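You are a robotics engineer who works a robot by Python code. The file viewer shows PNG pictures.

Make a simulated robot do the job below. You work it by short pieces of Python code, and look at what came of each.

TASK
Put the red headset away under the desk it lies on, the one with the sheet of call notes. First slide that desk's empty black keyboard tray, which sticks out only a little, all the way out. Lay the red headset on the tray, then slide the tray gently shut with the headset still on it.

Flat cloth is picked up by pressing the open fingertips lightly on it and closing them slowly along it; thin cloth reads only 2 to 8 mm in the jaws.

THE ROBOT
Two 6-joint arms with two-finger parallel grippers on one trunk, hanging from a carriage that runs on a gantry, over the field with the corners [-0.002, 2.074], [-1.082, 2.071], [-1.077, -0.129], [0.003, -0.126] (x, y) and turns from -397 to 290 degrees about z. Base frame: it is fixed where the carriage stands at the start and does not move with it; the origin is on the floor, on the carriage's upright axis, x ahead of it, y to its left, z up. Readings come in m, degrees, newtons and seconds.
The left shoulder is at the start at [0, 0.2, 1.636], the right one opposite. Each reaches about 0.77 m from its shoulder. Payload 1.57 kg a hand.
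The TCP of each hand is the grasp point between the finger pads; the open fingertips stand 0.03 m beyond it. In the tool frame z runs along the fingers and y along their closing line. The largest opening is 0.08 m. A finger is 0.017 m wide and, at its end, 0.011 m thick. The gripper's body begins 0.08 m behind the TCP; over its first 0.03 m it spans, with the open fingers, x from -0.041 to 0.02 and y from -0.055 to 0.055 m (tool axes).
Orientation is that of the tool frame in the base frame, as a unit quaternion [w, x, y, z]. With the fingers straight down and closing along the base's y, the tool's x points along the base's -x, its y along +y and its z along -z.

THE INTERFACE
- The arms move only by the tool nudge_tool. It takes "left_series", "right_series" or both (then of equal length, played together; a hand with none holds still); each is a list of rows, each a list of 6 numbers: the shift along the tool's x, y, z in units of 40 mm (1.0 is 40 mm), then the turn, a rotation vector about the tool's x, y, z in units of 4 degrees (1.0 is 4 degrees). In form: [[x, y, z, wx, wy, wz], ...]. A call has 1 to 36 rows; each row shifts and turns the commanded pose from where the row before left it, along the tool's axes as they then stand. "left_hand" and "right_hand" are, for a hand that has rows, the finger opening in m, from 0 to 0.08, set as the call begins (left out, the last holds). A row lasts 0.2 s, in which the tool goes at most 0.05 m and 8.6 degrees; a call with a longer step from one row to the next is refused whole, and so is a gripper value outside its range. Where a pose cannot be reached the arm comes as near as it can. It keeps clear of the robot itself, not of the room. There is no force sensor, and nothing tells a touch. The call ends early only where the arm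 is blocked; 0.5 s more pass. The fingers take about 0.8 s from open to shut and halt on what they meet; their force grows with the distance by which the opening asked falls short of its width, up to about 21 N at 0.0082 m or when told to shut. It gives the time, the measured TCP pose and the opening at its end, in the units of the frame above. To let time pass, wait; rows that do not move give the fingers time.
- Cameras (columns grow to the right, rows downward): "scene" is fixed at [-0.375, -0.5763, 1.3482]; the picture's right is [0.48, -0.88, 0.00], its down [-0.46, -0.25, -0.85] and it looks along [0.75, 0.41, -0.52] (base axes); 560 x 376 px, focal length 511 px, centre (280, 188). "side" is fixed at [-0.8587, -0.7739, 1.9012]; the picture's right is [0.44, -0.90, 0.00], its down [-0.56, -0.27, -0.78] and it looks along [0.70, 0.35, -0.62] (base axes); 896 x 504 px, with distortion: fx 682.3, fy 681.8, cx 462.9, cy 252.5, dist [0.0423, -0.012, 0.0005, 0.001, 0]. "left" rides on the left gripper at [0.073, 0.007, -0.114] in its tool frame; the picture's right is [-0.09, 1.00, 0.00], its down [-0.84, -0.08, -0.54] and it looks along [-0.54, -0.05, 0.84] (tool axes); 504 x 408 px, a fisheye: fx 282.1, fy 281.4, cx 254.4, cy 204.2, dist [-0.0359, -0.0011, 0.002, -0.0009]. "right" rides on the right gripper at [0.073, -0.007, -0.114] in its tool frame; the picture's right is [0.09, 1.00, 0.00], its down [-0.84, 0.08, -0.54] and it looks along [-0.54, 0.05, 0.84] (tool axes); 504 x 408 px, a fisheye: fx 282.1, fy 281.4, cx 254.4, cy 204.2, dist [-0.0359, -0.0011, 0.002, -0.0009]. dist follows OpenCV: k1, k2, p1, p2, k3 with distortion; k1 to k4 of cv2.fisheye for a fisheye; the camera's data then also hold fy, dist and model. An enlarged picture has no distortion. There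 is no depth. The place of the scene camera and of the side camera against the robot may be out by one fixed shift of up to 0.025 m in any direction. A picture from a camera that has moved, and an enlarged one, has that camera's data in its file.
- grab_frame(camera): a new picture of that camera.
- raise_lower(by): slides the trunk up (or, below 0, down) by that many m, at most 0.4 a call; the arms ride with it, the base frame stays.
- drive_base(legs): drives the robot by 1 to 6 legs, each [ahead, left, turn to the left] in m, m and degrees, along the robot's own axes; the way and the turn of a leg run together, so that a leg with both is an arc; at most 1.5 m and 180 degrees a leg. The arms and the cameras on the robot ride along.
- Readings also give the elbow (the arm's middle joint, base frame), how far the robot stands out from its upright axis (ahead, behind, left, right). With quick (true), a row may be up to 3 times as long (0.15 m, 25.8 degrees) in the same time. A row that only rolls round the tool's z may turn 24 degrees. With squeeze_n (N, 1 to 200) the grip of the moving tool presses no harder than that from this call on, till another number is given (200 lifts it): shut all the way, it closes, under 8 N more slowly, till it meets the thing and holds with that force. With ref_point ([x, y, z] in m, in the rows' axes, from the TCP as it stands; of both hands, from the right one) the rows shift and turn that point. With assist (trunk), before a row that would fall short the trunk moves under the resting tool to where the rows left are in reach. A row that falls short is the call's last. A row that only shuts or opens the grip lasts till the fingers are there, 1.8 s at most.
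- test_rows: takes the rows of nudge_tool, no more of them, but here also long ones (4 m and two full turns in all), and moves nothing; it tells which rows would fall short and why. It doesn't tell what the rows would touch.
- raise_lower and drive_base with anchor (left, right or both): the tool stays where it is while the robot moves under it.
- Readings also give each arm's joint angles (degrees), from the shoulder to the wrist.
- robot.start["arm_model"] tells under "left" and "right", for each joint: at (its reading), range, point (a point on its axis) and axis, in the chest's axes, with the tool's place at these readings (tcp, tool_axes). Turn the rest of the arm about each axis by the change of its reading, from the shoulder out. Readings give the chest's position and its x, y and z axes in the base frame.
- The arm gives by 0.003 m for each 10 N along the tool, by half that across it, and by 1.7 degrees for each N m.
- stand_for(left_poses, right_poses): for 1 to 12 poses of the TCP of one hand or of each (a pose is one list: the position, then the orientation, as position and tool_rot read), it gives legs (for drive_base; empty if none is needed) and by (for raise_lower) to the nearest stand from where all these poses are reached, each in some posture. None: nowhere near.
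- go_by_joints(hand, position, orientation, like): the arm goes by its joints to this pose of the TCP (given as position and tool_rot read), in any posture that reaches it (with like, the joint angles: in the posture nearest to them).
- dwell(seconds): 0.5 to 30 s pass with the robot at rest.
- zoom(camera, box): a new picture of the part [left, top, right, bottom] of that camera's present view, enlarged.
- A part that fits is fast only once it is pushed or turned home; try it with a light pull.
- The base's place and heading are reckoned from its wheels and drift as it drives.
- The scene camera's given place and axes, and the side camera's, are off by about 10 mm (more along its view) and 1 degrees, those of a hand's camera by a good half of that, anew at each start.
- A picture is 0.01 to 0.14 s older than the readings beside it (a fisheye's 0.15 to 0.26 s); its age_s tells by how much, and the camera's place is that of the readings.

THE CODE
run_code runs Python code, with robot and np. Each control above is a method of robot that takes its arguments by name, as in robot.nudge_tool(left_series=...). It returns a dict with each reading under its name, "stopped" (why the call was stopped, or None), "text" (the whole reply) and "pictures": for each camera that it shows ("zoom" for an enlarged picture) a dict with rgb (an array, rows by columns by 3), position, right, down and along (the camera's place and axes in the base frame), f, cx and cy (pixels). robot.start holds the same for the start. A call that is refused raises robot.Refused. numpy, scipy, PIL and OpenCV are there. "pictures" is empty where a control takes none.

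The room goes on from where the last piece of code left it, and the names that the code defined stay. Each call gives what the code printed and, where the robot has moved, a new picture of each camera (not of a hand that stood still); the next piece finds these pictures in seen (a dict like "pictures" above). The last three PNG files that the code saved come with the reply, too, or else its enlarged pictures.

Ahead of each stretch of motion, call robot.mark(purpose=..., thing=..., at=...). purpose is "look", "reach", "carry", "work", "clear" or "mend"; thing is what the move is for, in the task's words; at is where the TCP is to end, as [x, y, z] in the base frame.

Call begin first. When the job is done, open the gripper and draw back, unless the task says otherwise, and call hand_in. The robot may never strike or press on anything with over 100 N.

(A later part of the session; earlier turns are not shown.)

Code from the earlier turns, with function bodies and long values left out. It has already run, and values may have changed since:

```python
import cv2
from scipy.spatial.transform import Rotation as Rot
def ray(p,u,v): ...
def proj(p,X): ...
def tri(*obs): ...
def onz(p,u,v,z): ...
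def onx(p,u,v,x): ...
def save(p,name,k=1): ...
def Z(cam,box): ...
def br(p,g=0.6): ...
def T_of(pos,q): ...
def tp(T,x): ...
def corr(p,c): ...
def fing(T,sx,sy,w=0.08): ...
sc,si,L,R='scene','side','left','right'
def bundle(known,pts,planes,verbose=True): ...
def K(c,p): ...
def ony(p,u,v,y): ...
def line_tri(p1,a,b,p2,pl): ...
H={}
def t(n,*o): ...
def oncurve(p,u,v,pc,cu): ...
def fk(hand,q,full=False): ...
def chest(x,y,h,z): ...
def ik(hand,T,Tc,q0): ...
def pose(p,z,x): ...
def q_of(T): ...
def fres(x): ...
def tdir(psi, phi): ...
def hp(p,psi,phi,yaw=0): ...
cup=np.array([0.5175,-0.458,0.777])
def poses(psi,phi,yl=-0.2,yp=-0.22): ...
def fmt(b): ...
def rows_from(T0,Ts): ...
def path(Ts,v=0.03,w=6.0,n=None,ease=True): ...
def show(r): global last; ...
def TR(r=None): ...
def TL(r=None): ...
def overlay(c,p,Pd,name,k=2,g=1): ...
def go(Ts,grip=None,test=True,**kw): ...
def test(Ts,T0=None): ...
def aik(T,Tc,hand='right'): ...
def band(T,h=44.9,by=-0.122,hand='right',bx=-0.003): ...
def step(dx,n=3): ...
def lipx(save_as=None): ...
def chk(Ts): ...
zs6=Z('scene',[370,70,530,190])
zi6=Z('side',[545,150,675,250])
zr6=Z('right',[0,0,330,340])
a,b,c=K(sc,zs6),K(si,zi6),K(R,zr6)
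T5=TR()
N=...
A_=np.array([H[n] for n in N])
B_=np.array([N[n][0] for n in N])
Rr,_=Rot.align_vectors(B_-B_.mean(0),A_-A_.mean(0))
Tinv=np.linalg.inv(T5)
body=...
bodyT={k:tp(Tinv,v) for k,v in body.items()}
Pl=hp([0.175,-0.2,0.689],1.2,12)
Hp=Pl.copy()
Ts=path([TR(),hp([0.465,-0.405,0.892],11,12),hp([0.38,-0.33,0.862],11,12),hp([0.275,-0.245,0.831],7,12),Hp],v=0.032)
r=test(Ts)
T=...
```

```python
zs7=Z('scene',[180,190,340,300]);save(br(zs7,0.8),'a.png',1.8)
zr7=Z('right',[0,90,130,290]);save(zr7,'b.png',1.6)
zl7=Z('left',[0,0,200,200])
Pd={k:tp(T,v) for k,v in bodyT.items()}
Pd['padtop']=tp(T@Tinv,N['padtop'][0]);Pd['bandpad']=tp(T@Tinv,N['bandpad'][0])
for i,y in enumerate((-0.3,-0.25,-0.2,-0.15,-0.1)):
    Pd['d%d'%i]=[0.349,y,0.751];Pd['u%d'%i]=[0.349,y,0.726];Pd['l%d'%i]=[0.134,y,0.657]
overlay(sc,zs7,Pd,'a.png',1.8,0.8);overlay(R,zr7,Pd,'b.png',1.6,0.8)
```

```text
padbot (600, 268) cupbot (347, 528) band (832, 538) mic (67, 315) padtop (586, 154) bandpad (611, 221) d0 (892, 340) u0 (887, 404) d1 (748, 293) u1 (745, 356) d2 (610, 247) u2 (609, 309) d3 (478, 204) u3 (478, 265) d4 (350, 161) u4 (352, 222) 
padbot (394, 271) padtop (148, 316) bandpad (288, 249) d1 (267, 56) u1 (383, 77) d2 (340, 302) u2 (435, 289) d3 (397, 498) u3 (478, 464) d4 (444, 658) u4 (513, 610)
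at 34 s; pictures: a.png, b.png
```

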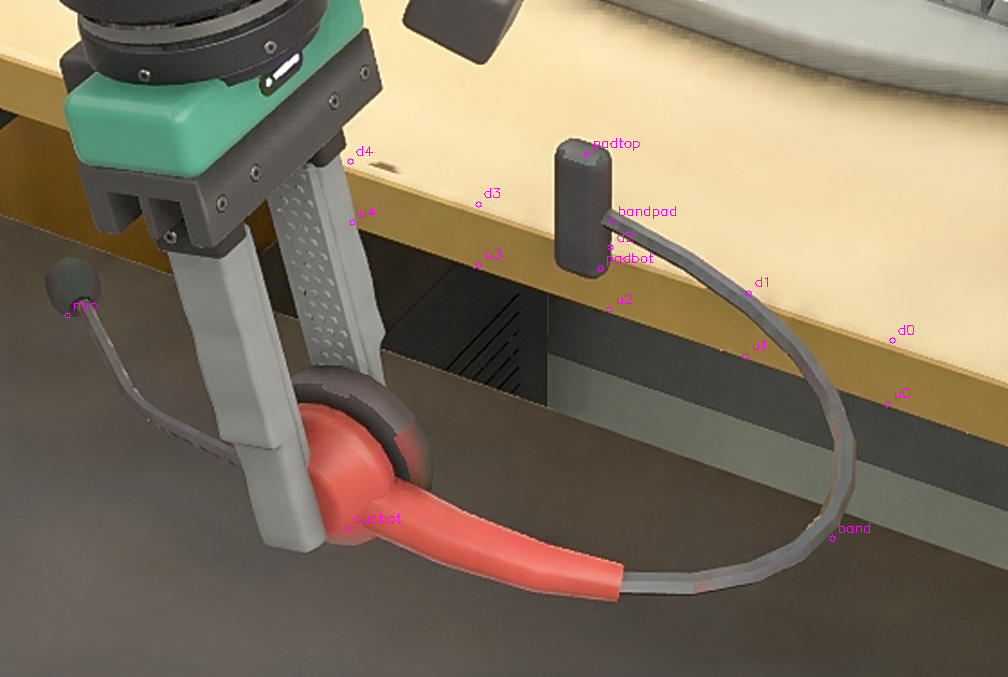

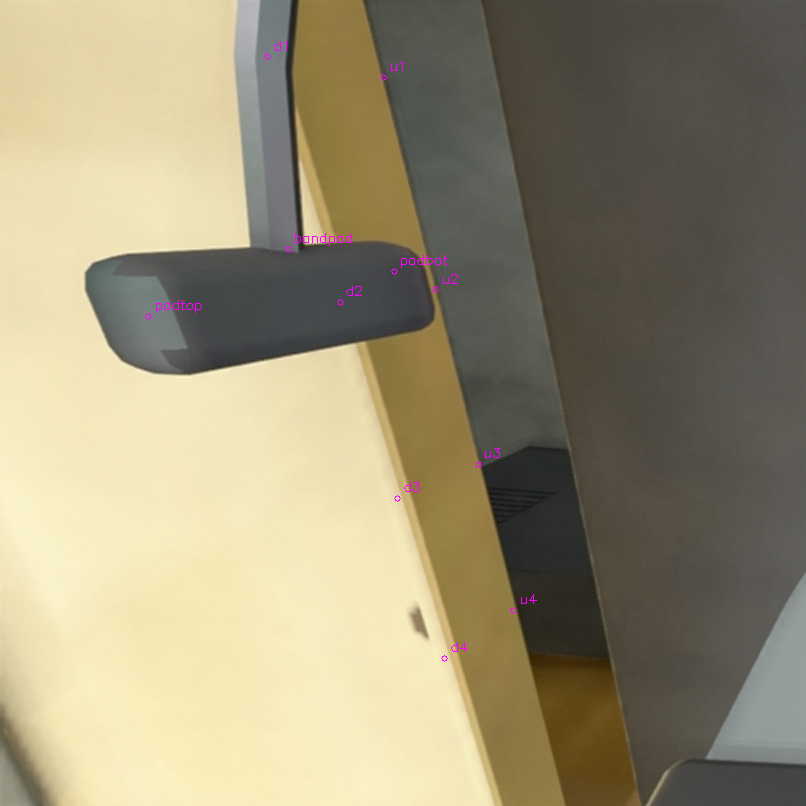

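```python
show(robot.raise_lower(by=-0.105))
if last['stopped'] is None:
    T0=TR();Tg=T0.copy();Tg[2,3]=0.6885
    go(path([T0,Tg],n=4))
    zs8=Z('scene',[180,240,340,350]);save(br(zs8,0.7),'a.png',1.8)
    zl8=Z('left',[0,0,220,200]);save(br(zl8,0.7),'b.png',1.8)
```

```text
stopped None | time 35.4 | right_position [0.1742, -0.2014, 0.7005] | right_tool_rot [-0.064, -0.703, 0.704, -0.083] | right_grip_width 0.0266 | right_joint angles [-29.8, -9.4, 0.0, 50.6, -5.7, -52.4, -11.5] | left_position [0.2124, 0.0494, 0.7902] | robot x, y, heading [-0.0049, -0.1227, 44.9] | chest position [-0.001, -0.1228, 1.4227] | 
stopped None | time 36.8 | right_position [0.1737, -0.2015, 0.6902] | right_tool_rot [-0.064, -0.703, 0.704, -0.083] | right_grip_width 0.0266 | right_joint angles [-30.3, -5.7, 0.0, 41.6, -6.1, -47.2, -10.4] | left_position [0.2121, 0.0493, 0.7899] | robot x, y, heading [-0.0049, -0.1227, 44.9] | chest position [-0.0009, -0.1229, 1.4227] | 
err base [-0.0005 -0.0001  0.0017] deg [-0. -0.  0.]
at 37 s; pictures: scene, right, left, side, a.png, b.png
```

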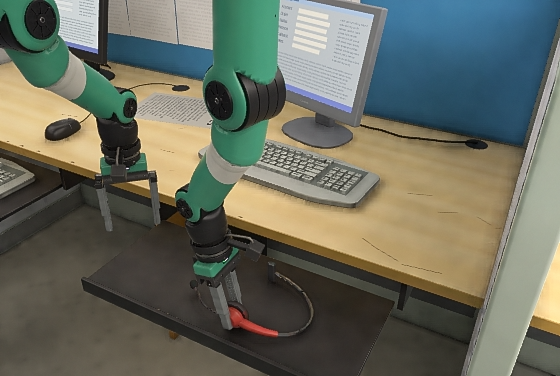

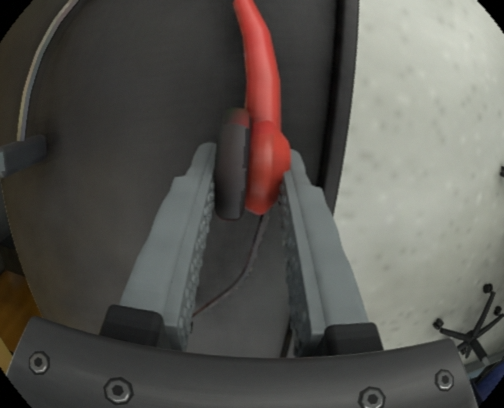

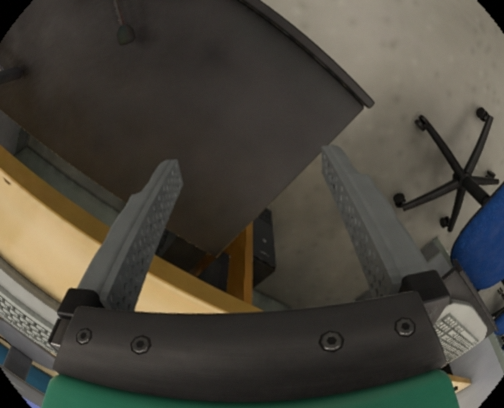

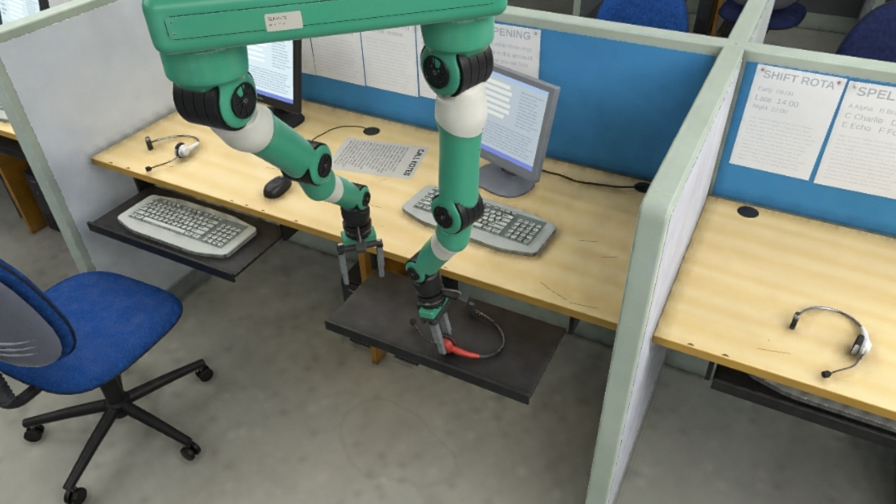

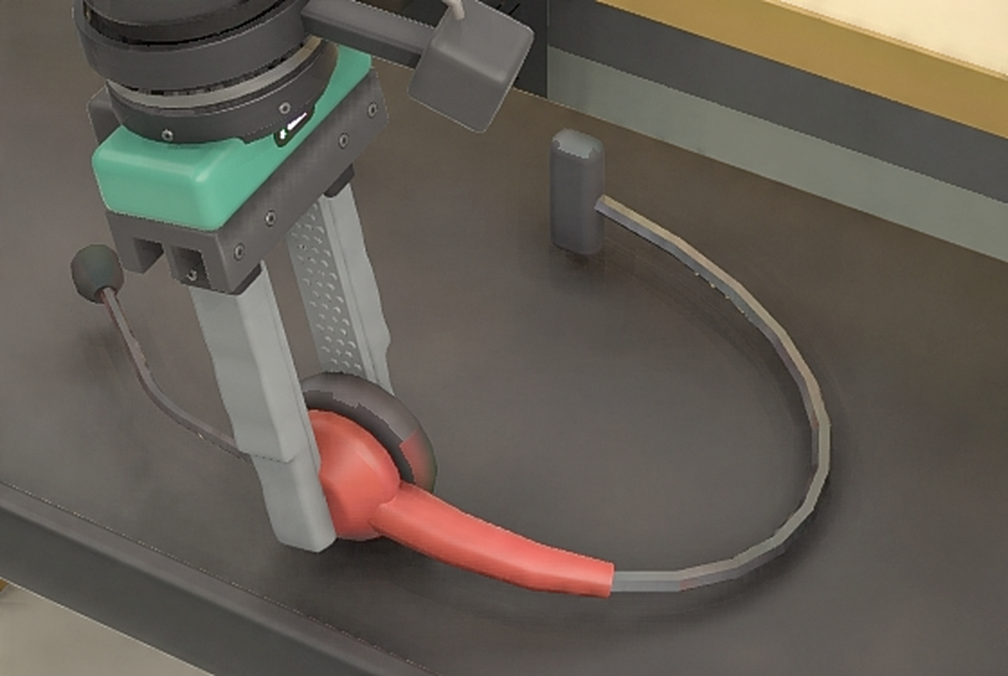

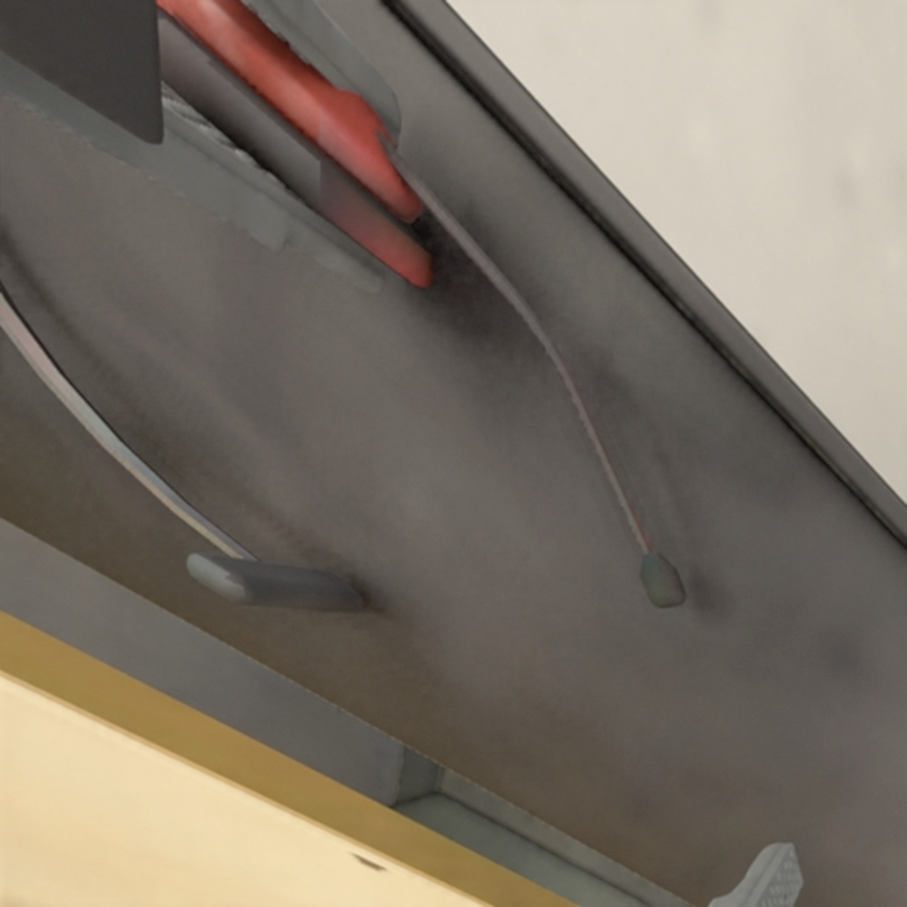

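```python
ct=np.array([0,-0.011,0.03])   # leading fingertip edge in the tool frame
def pushpose(x,psi,phi=-5,y=-0.128,z=0.641):
    T=hp([0,0,0],psi,phi);T[:3,3]=np.array([x,y,z])-T[:3,:3]@ct;return T
def psi_of(x): return float(np.interp(x,[0.105,0.355],[2,40]))
c=last['chest position']
for zt_ in (1.345,1.352,1.36):
    Tc=chest(c[0],c[1],44.9,zt_)
    print(zt_,[ (lambda r: None if r is None else (round(r[0]),round(r[2]),round(r[3]),round(r[5],3)))(aik(pushpose(x,psi_of(x)),Tc)) for x in np.linspace(0.105,0.37,8)])
DZ=c[2]-1.35
U=pushpose(0.105,2);U[2,3]+=DZ
W1=hp([0.174,-0.148,0.727],1,0)
Ts1=path([TR(),hp([0.174,-0.187,0.709],1,7),W1],v=0.02,w=4)
Ts2=path([W1,U],v=0.025)
chk(Ts1+Ts2);r=test(Ts1+Ts2)
```

```text
1.345 [(71, 76, 55, np.float64(0.127)), (65, 75, 56, np.float64(0.122)), (60, 73, 55, np.float64(0.118)), (53, 69, 53, np.float64(0.115)), (46, 65, 50, np.float64(0.114)), (38, 58, 45, np.float64(0.115)), (29, 48, 40, np.float64(0.118)), (18, 37, 33, np.float64(0.128))]
1.352 [(71, 73, 53, np.float64(0.127)), (65, 72, 54, np.float64(0.122)), (60, 70, 53, np.float64(0.118)), (53, 66, 51, np.float64(0.115)), (46, 61, 48, np.float64(0.114)), (38, 53, 43, np.float64(0.115)), (29, 42, 38, np.float64(0.118)), (18, 27, 32, np.float64(0.128))]
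1.36 [(71, 69, 51, np.float64(0.127)), (65, 68, 52, np.float64(0.122)), (60, 66, 51, np.float64(0.118)), (53, 62, 49, np.float64(0.115)), (46, 57, 46, np.float64(0.114)), (38, 48, 41, np.float64(0.115)), (29, 34, 36, np.float64(0.118)), None]
[ 0.1738 -0.1986  0.6953] [30.236 -8.883 48.73  49.974  0.518  0.111]
[ 0.174  -0.1904  0.7059] [ 29.161 -12.34   56.937  52.018   0.506   0.109]
[ 0.174  -0.1803  0.7139] [ 29.126 -14.208  61.903  52.642   0.497   0.109]
[ 0.174  -0.1682  0.7206] [ 29.521 -15.169  65.326  52.802   0.49    0.112]
[ 0.174  -0.1544  0.7256] [ 30.221 -15.25   67.236  52.557   0.487   0.117]
[ 0.174 -0.148  0.727] [ 30.596 -15.01   67.567  52.313   0.486   0.12 ]
[ 0.167  -0.1465  0.7284] [ 34.033 -15.541  68.425  52.256   0.484   0.118]
[ 0.1504 -0.1429  0.7317] [ 42.474 -16.478  70.176  52.192   0.48    0.116]
[ 0.1335 -0.1393  0.7351] [ 51.242 -16.968  71.584  52.311   0.477   0.116]
[ 0.1166 -0.1357  0.7385] [ 59.797 -16.995  72.636  52.688   0.475   0.119]
[ 0.1    -0.1321  0.7418] [ 67.667 -16.594  73.336  53.333   0.473   0.124]
[ 0.093  -0.1306  0.7432] [ 70.783 -16.305  73.534  53.682   0.473   0.127]
every row is in reach
at 37 s; pictures: scene, side
```

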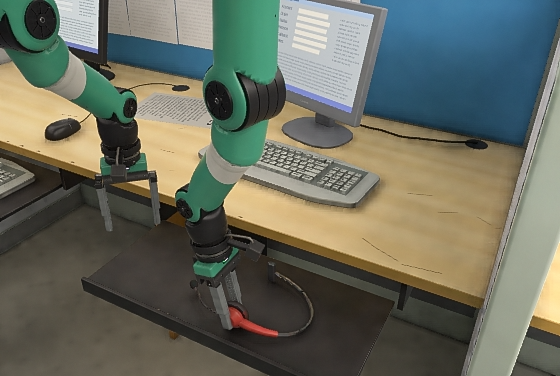

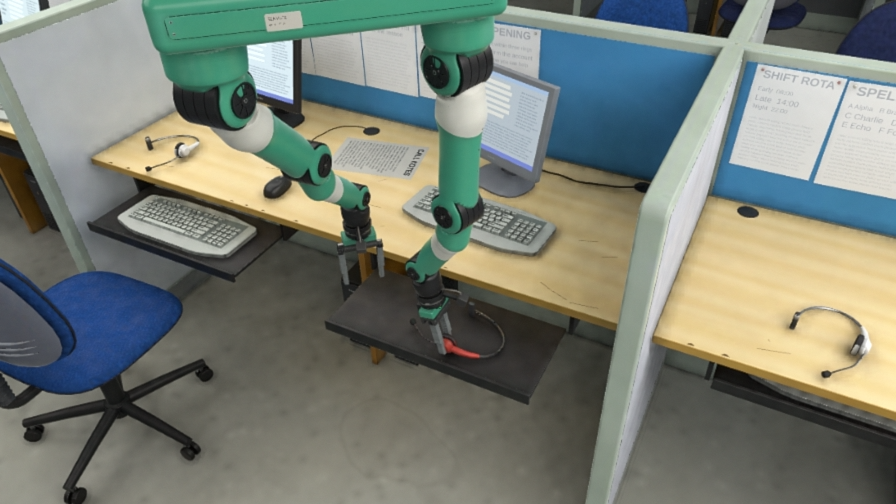

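```python
robot.mark(purpose='clear',thing='red headset',at=[0.174,-0.148,0.727])
show(robot.nudge_tool(right_series=[[0]*6],right_hand=0.05))
Ts1=path([TR(),hp([0.174,-0.188,0.709],1,7),W1],v=0.02,w=4)
go(Ts1)
zs9=Z('scene',[170,230,340,350]);save(br(zs9,0.7),'a.png',1.8)
```

```text
stopped None | time 37.5 | right_position [0.1737, -0.2014, 0.6902] | right_tool_rot [-0.064, -0.703, 0.704, -0.083] | right_grip_width 0.0505 | right_joint angles [-30.3, -5.7, 0.0, 41.7, -6.1, -47.2, -10.4] | left_position [0.212, 0.0493, 0.7898] | robot x, y, heading [-0.0049, -0.1227, 44.9] | chest position [-0.001, -0.1229, 1.4227] | 
stopped None | time 39.2 | right_position [0.1734, -0.1469, 0.7235] | right_tool_rot [0.005, -0.707, 0.707, -0.006] | right_grip_width 0.0505 | right_joint angles [-30.2, -14.1, 0.0, 65.6, -1.2, -51.4, -14.3] | left_position [0.212, 0.0494, 0.7898] | robot x, y, heading [-0.0049, -0.1227, 44.9] | chest position [-0.001, -0.1228, 1.4227] | 
err base [-0.0006  0.0011 -0.0035] deg [-0.1086  0.081  -0.0007]
at 39 s; pictures: scene, right, side, a.png
```

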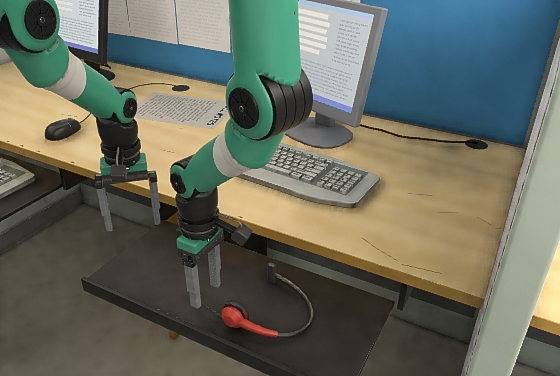

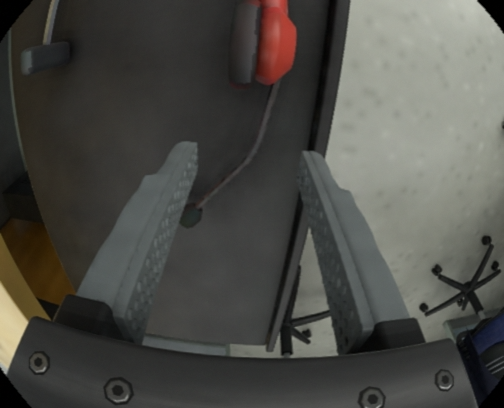

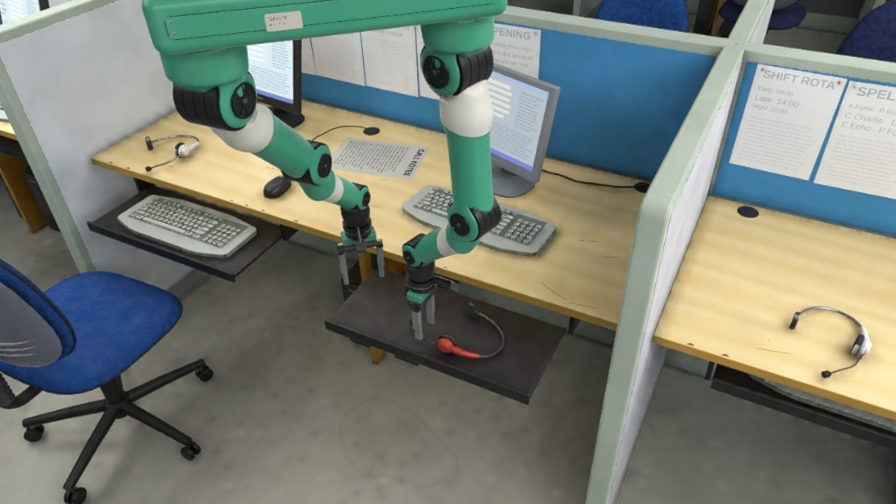

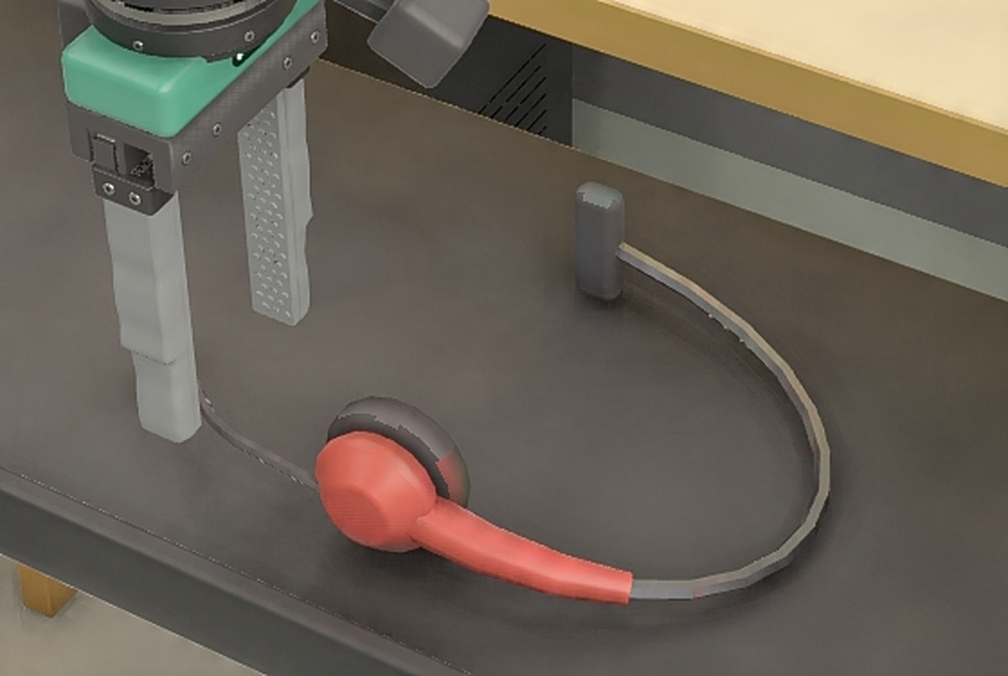

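```python
DZ=last['chest position'][2]-1.353
P0=pushpose(0.106,2);U=P0.copy();U[2,3]+=DZ
Ts2=path([TR(),U],v=0.025)
r=test(Ts2)
if not any('fall short' in k for k in r):
    robot.mark(purpose='reach',thing='keyboard tray',at=[float(v) for v in P0[:3,3]])
    go(Ts2,grip=0.0)
    print('contact pt',tp(TR(),ct))
    if tp(TR(),ct)[0]<0.112:
        show(robot.raise_lower(by=float(0.641-tp(TR(),ct)[2])))
        print('contact pt',tp(TR(),ct))
```

```text
every row is in reach
stopped None | time 40.9 | right_position [0.0939, -0.1312, 0.7424] | right_tool_rot [0.042, -0.705, 0.707, 0.021] | right_grip_width 0.0 | right_joint angles [-69.3, -16.4, 0.0, 72.8, -4.7, -52.6, 26.8] | left_position [0.212, 0.0494, 0.7898] | robot x, y, heading [-0.0049, -0.1227, 44.9] | chest position [-0.001, -0.1228, 1.4227] | 
err base [-0.0001 -0.0006  0.0022] deg [-0.2843 -0.1053  0.2639]
contact pt [ 0.1058 -0.1286  0.7129]
stopped None | time 42.3 | right_position [0.0935, -0.1311, 0.6711] | right_tool_rot [0.042, -0.706, 0.707, 0.021] | right_grip_width 0.0 | right_joint angles [-69.3, -16.3, 0.0, 72.5, -4.6, -52.4, 26.8] | left_position [0.2115, 0.0492, 0.717] | robot x, y, heading [-0.0049, -0.1227, 44.9] | chest position [-0.0027, -0.1235, 1.3541] | 
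contact pt [ 0.1054 -0.1285  0.6416]
at 42 s; pictures: scene, right, left, side
```

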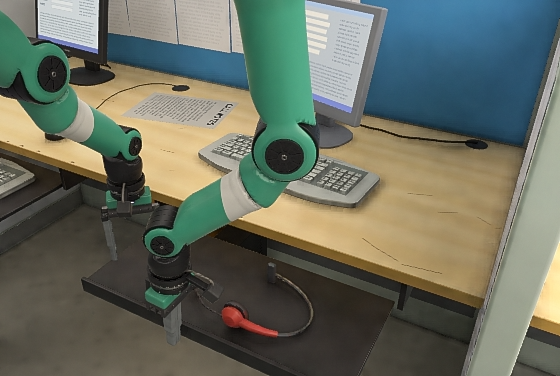

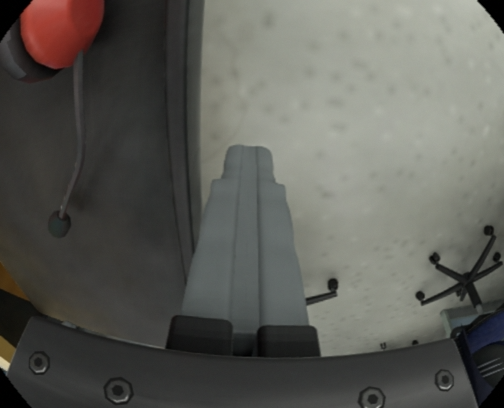

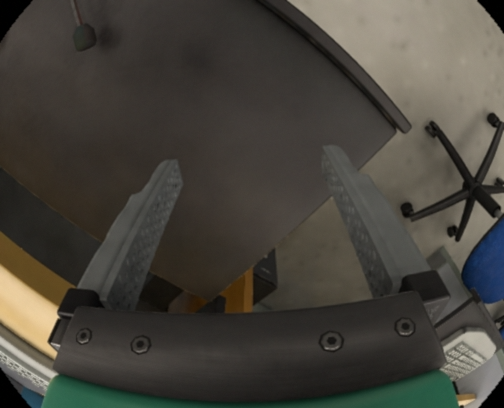

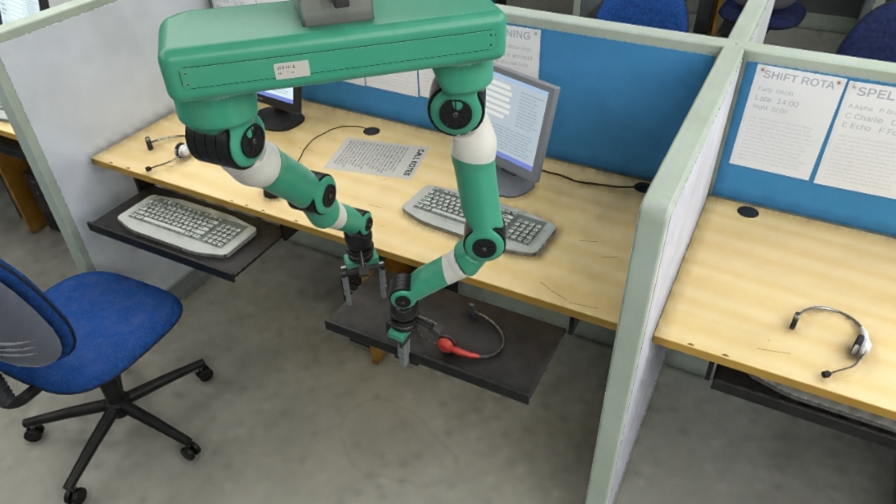

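```python
from scipy.ndimage import map_coordinates
def lipx2(lo=0.30,hi=0.40,save_as=None):
    z=Z('scene',[300,240,430,330]);q=K(sc,z);g=cv2.GaussianBlur(np.asarray(z['rgb']).astype(float).mean(2),(0,0),1.0)
    xs=np.arange(lo,hi,0.0002);ys=np.linspace(-0.435,-0.35,25);prof=[]
    for x in xs:
        uv=proj(q,np.c_[np.full_like(ys,x),ys,np.full_like(ys,0.6272)])
        prof.append(map_coordinates(g,[uv[:,1],uv[:,0]],order=1,mode='nearest').mean())
    d=np.gradient(np.array(prof));i=np.argmin(d)
    if save_as: save(br(z,0.7),save_as,1.6)
    return xs[i]
n=23;t_=np.arange(1,n+1)/n;a_=0.25;vm=1/(1-a_)
u_=np.where(t_<a_,vm*t_*t_/(2*a_),np.where(t_>1-a_,1-vm*(1-t_)**2/(2*a_),vm*(t_-a_/2)))
xs_=0.1054+(0.352-0.1054)*u_
Ts=[pushpose(x,psi_of(x),y=-0.1285+0.006*(x-0.105),z=0.6416) for x in xs_]
print('max speed',np.diff(xs_).max()/0.2)
r=test(Ts+[pushpose(0.372,40,y=-0.127,z=0.6416)])
if not any('fall short' in k for k in r):
    robot.mark(purpose='work',thing='keyboard tray',at=[float(v) for v in pushpose(0.364,40)[:3,3]])
    go(Ts)
    print('contact pt',tp(TR(),ct),'lip',lipx2(save_as='a.png'))
    zs10=Z('scene',[150,170,350,310]);save(br(zs10,0.7),'b.png',1.8)
```

```text
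max speed 0.07147826086956549
every row is in reach
stopped None | time 47.5 | right_position [0.3249, -0.13, 0.6561] | right_tool_rot [-0.269, 0.677, -0.652, 0.21] | right_grip_width 0.0 | right_joint angles [-24.1, 0.5, 0.0, 29.1, -79.3, -34.6, 46.7] | left_position [0.21, 0.0485, 0.7168] | robot x, y, heading [-0.0049, -0.1227, 44.9] | chest position [-0.0031, -0.1238, 1.3542] | 
err base [ 0.0004 -0.0004 -0.0015] deg [ 0.0837 -0.1862 -0.293 ]
contact pt [ 0.3524 -0.1272  0.6401] lip 0.35139999999999433
at 47 s; pictures: scene, right, side, a.png, b.png
```

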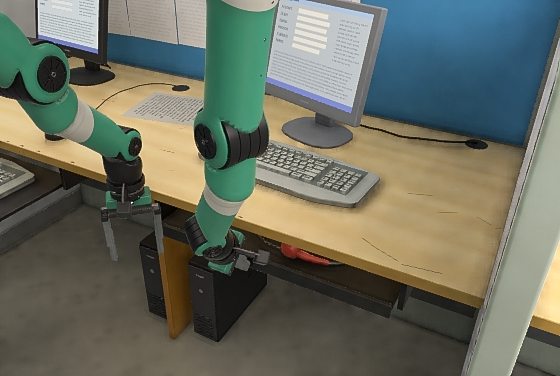

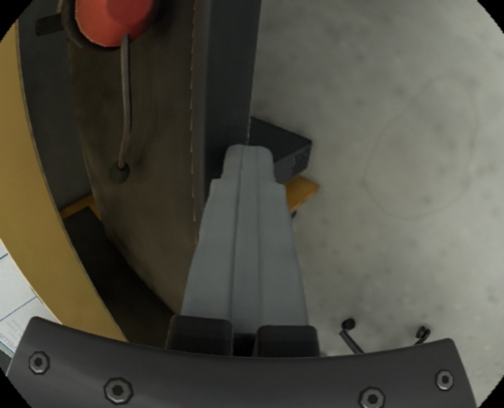

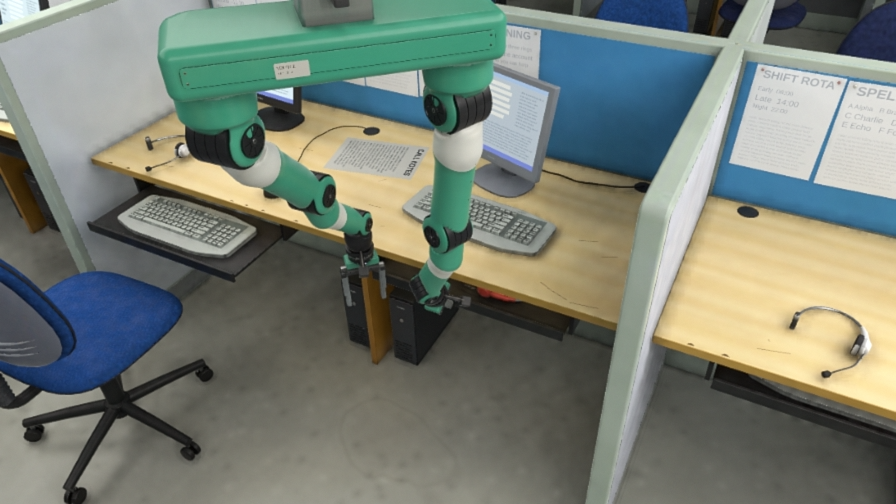

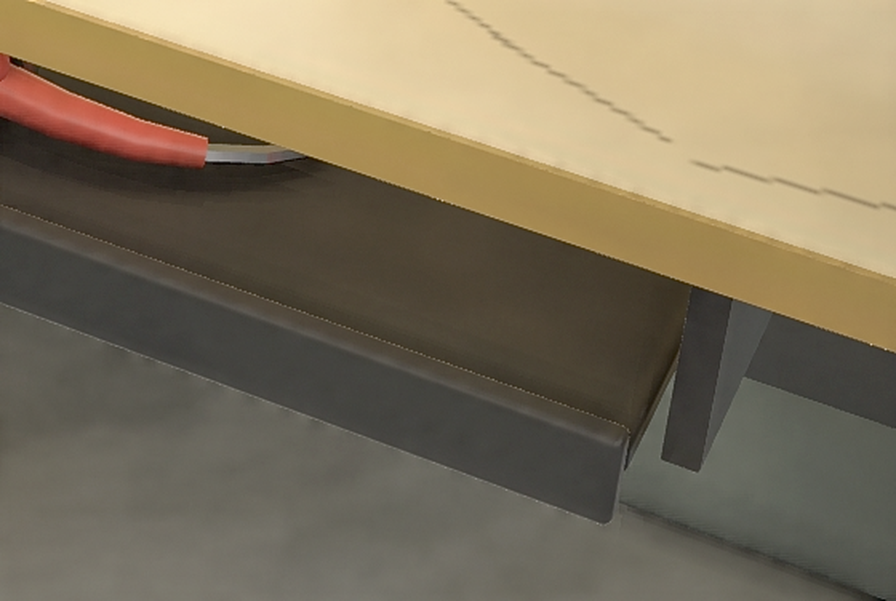

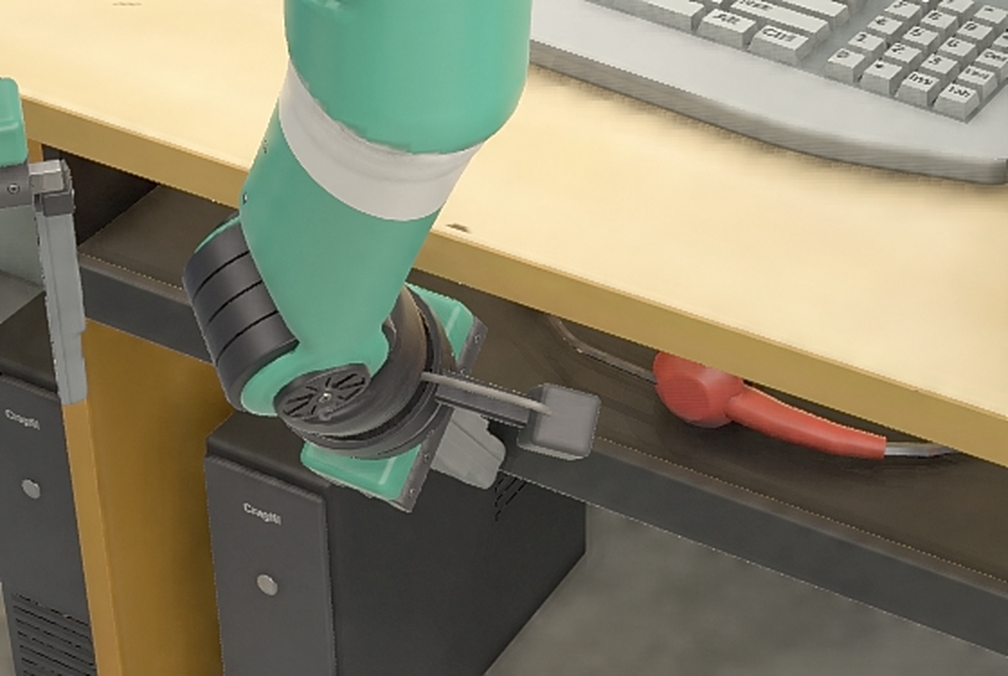

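```python
x0=lipx2()
step(0.018,n=5)
x1=lipx2(save_as='a.png');print('lip',x1,'tray moved',x1-x0,'contact',tp(TR(),ct))
```

```text
stopped None | time 48.9 | right_position [0.3365, -0.1288, 0.6572] | right_tool_rot [-0.268, 0.677, -0.653, 0.208] | right_grip_width 0.0 | right_joint angles [-17.8, 0.8, 0.0, 30.1, -81.7, -31.6, 43.4] | left_position [0.2078, 0.0502, 0.716] | robot x, y, heading [-0.0051, -0.1226, 44.9] | chest position [-0.0038, -0.1225, 1.3512] | 
moved [0.0116 0.0012 0.0011]
lip 0.3623999999999931 tray moved 0.010999999999998789 contact [ 0.364  -0.126   0.6411]
at 49 s; pictures: scene, right, side, a.png
```

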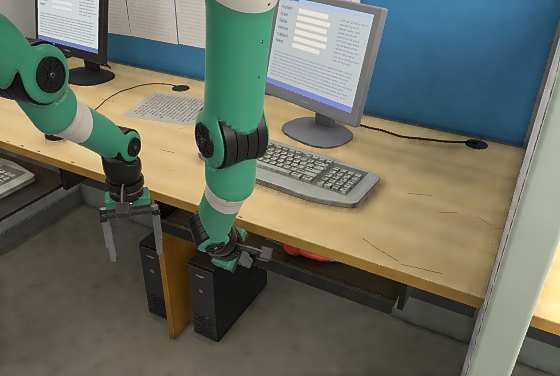

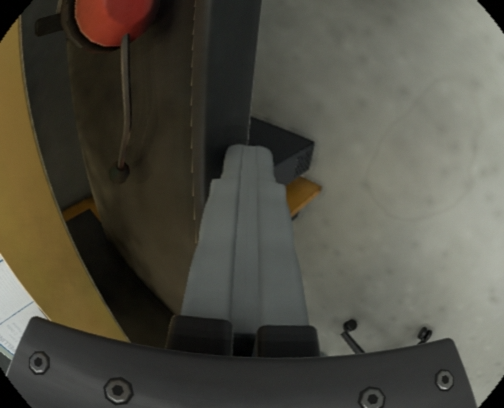

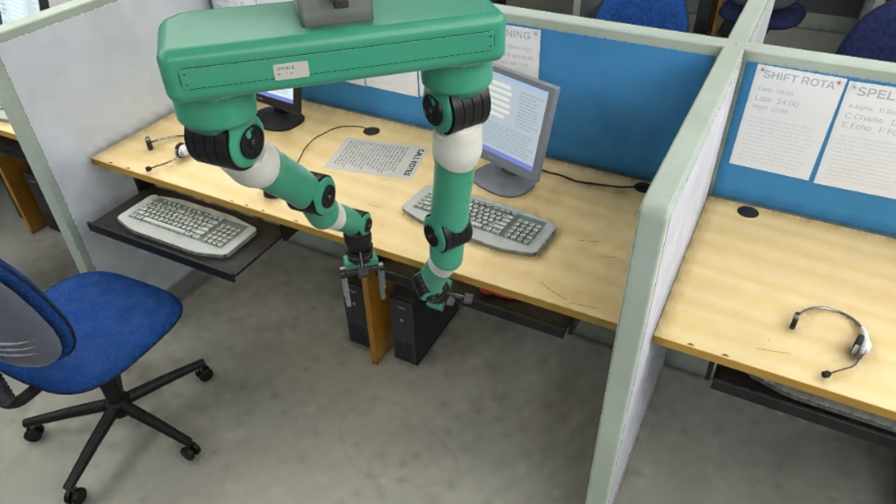

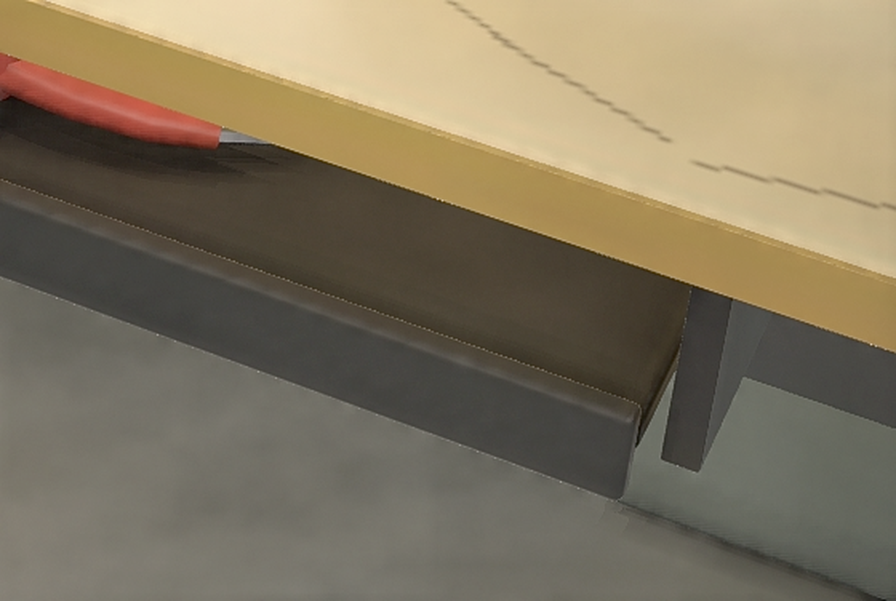

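```python
E1=pushpose(0.305,36,y=-0.127,z=0.65)
E2=pushpose(0.19,14,phi=-8,y=-0.115,z=0.655)
Ta=path([TR(),E1],v=0.025);Tb=path([E1,E2],v=0.035)
chk(Ta+Tb);r=test(Ta+Tb)
if not any('fall short' in k for k in r):
    robot.mark(purpose='clear',thing='keyboard tray',at=[float(v) for v in E2[:3,3]])
    go(Ta)
    go(path([TR(),E2],v=0.035),grip=0.08)
    print('lip',lipx2())
    zf=Z('scene',[150,190,430,340]);save(br(zf,0.65),'a.png',1.8)
    zf2=Z('side',[440,250,800,430]);save(br(zf2,0.65),'b.png',1.2)
```

```text
[ 0.3256 -0.129   0.6592] [22.239 -2.594 36.848 34.387  0.532  0.124]
[ 0.3075 -0.1292  0.6625] [28.845 -5.838 43.445 38.677  0.525  0.119]
[ 0.2894 -0.1295  0.6657] [35.896 -8.223 48.484 43.321  0.519  0.116]
[ 0.2785 -0.1296  0.6677] [40.267 -9.353 51.032 46.172  0.515  0.115]
[ 0.2693 -0.1287  0.6689] [ 41.797 -10.747  54.503  47.067   0.51    0.115]
[ 0.2475 -0.1266  0.6716] [ 45.165 -13.38   61.25   49.028   0.498   0.114]
[ 0.2253 -0.1244  0.6744] [ 48.258 -15.391  66.637  50.677   0.488   0.114]
[ 0.2032 -0.1222  0.6772] [ 51.051 -16.919  70.935  51.891   0.479   0.114]
[ 0.1814 -0.1201  0.68  ] [ 53.547 -18.055  74.304  52.625   0.471   0.115]
[ 0.1721 -0.1192  0.6812] [ 54.541 -18.443  75.506  52.795   0.468   0.115]
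every row is in reach
stopped None | time 50.0 | right_position [0.2868, -0.13, 0.6681] | right_tool_rot [-0.25, 0.678, -0.663, 0.193] | right_grip_width 0.0 | right_joint angles [-37.8, -8.7, 0.0, 49.8, -54.9, -44.8, 32.8] | left_position [0.2123, 0.0493, 0.7172] | robot x, y, heading [-0.0049, -0.1227, 44.9] | chest position [-0.002, -0.122, 1.3526] | 
err base [ 0.0083 -0.0004  0.0004] deg [0.5728 0.228  0.2467]
stopped None | time 51.8 | right_position [0.1722, -0.1181, 0.682] | right_tool_rot [-0.135, 0.708, -0.692, 0.036] | right_grip_width 0.0798 | right_joint angles [-55.2, -18.5, 0.0, 75.6, -18.9, -52.8, 19.4] | left_position [0.2124, 0.0495, 0.7172] | robot x, y, heading [-0.0049, -0.1227, 44.9] | chest position [-0.002, -0.1219, 1.3527] | 
err base [0.0001 0.0011 0.0008] deg [-0.0937 -0.1283 -0.3034]
lip 0.3623999999999931
at 52 s; pictures: scene, right, left, side, a.png, b.png
```

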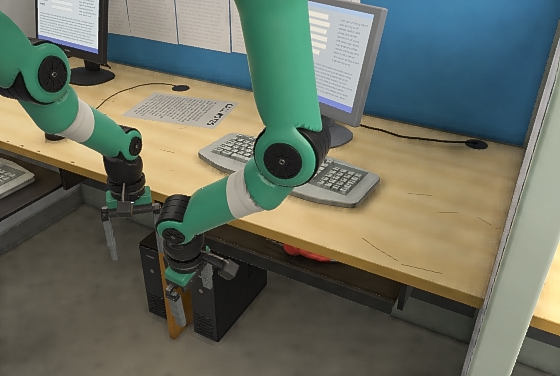

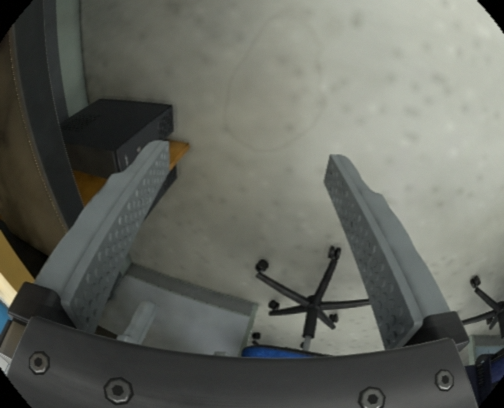

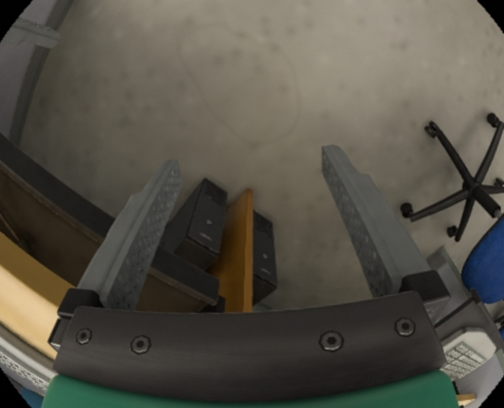

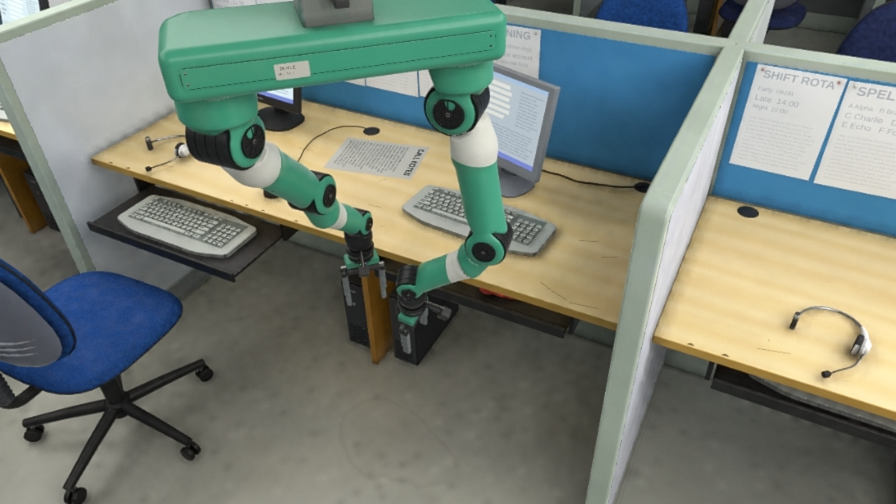

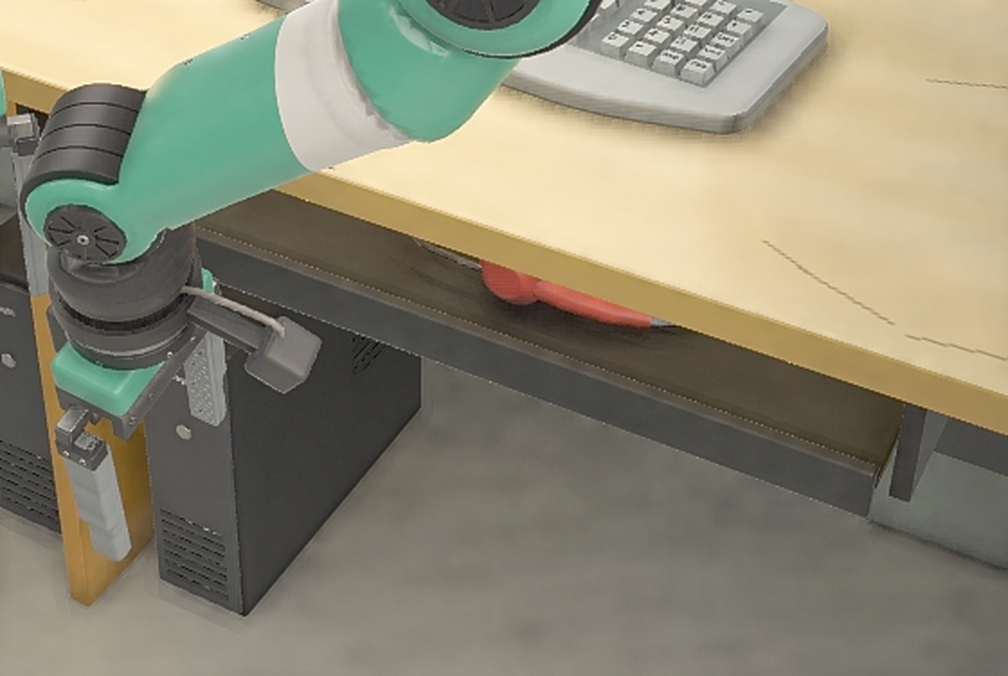

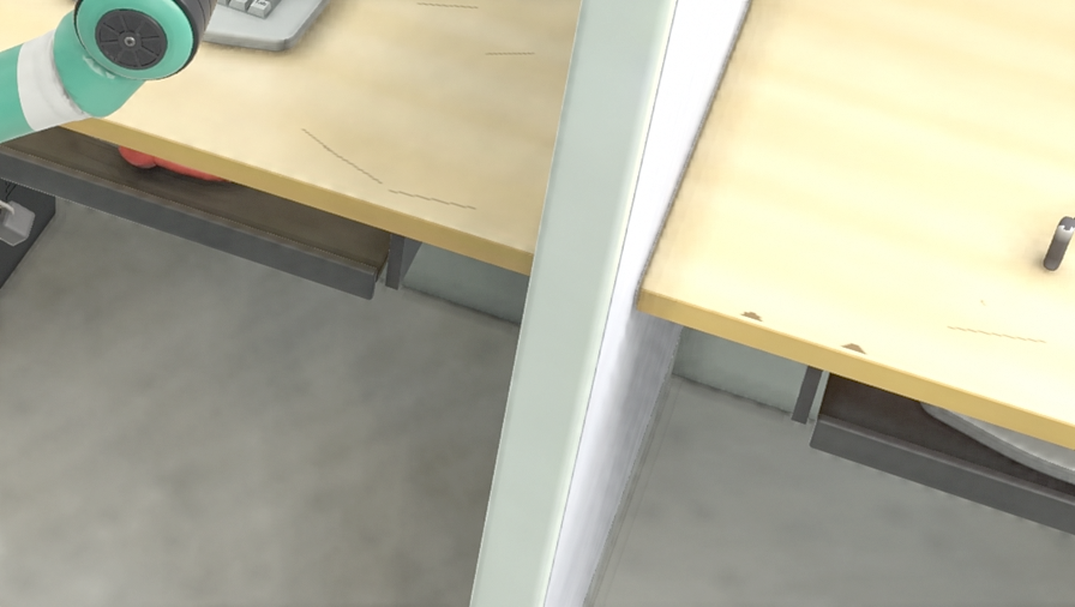

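```python
q=K(si,zf2)
print('ours lip/bracket',onz(q,370/1.2,299/1.2,0.6272),onz(q,398/1.2,289/1.2,0.6264))
print('neighbour lip/bracket',onz(q,809/1.2,445/1.2,0.6272),onz(q,806/1.2,423/1.2,0.6264))
print('sleeve end',onz(K(sc,zf),650/1.8,321/1.8,0.658))
```

```text
ours lip/bracket [ 0.3641 -0.4451  0.6272] [ 0.3868 -0.4622  0.6264]
neighbour lip/bracket [ 0.3661 -0.8119  0.6272] [ 0.389  -0.8053  0.6264]
sleeve end [ 0.4236 -0.2899  0.658 ]
at 52 s; pictures: none, as the robot has not moved
```

Request:
hand_in()

```text
Handed in.
```

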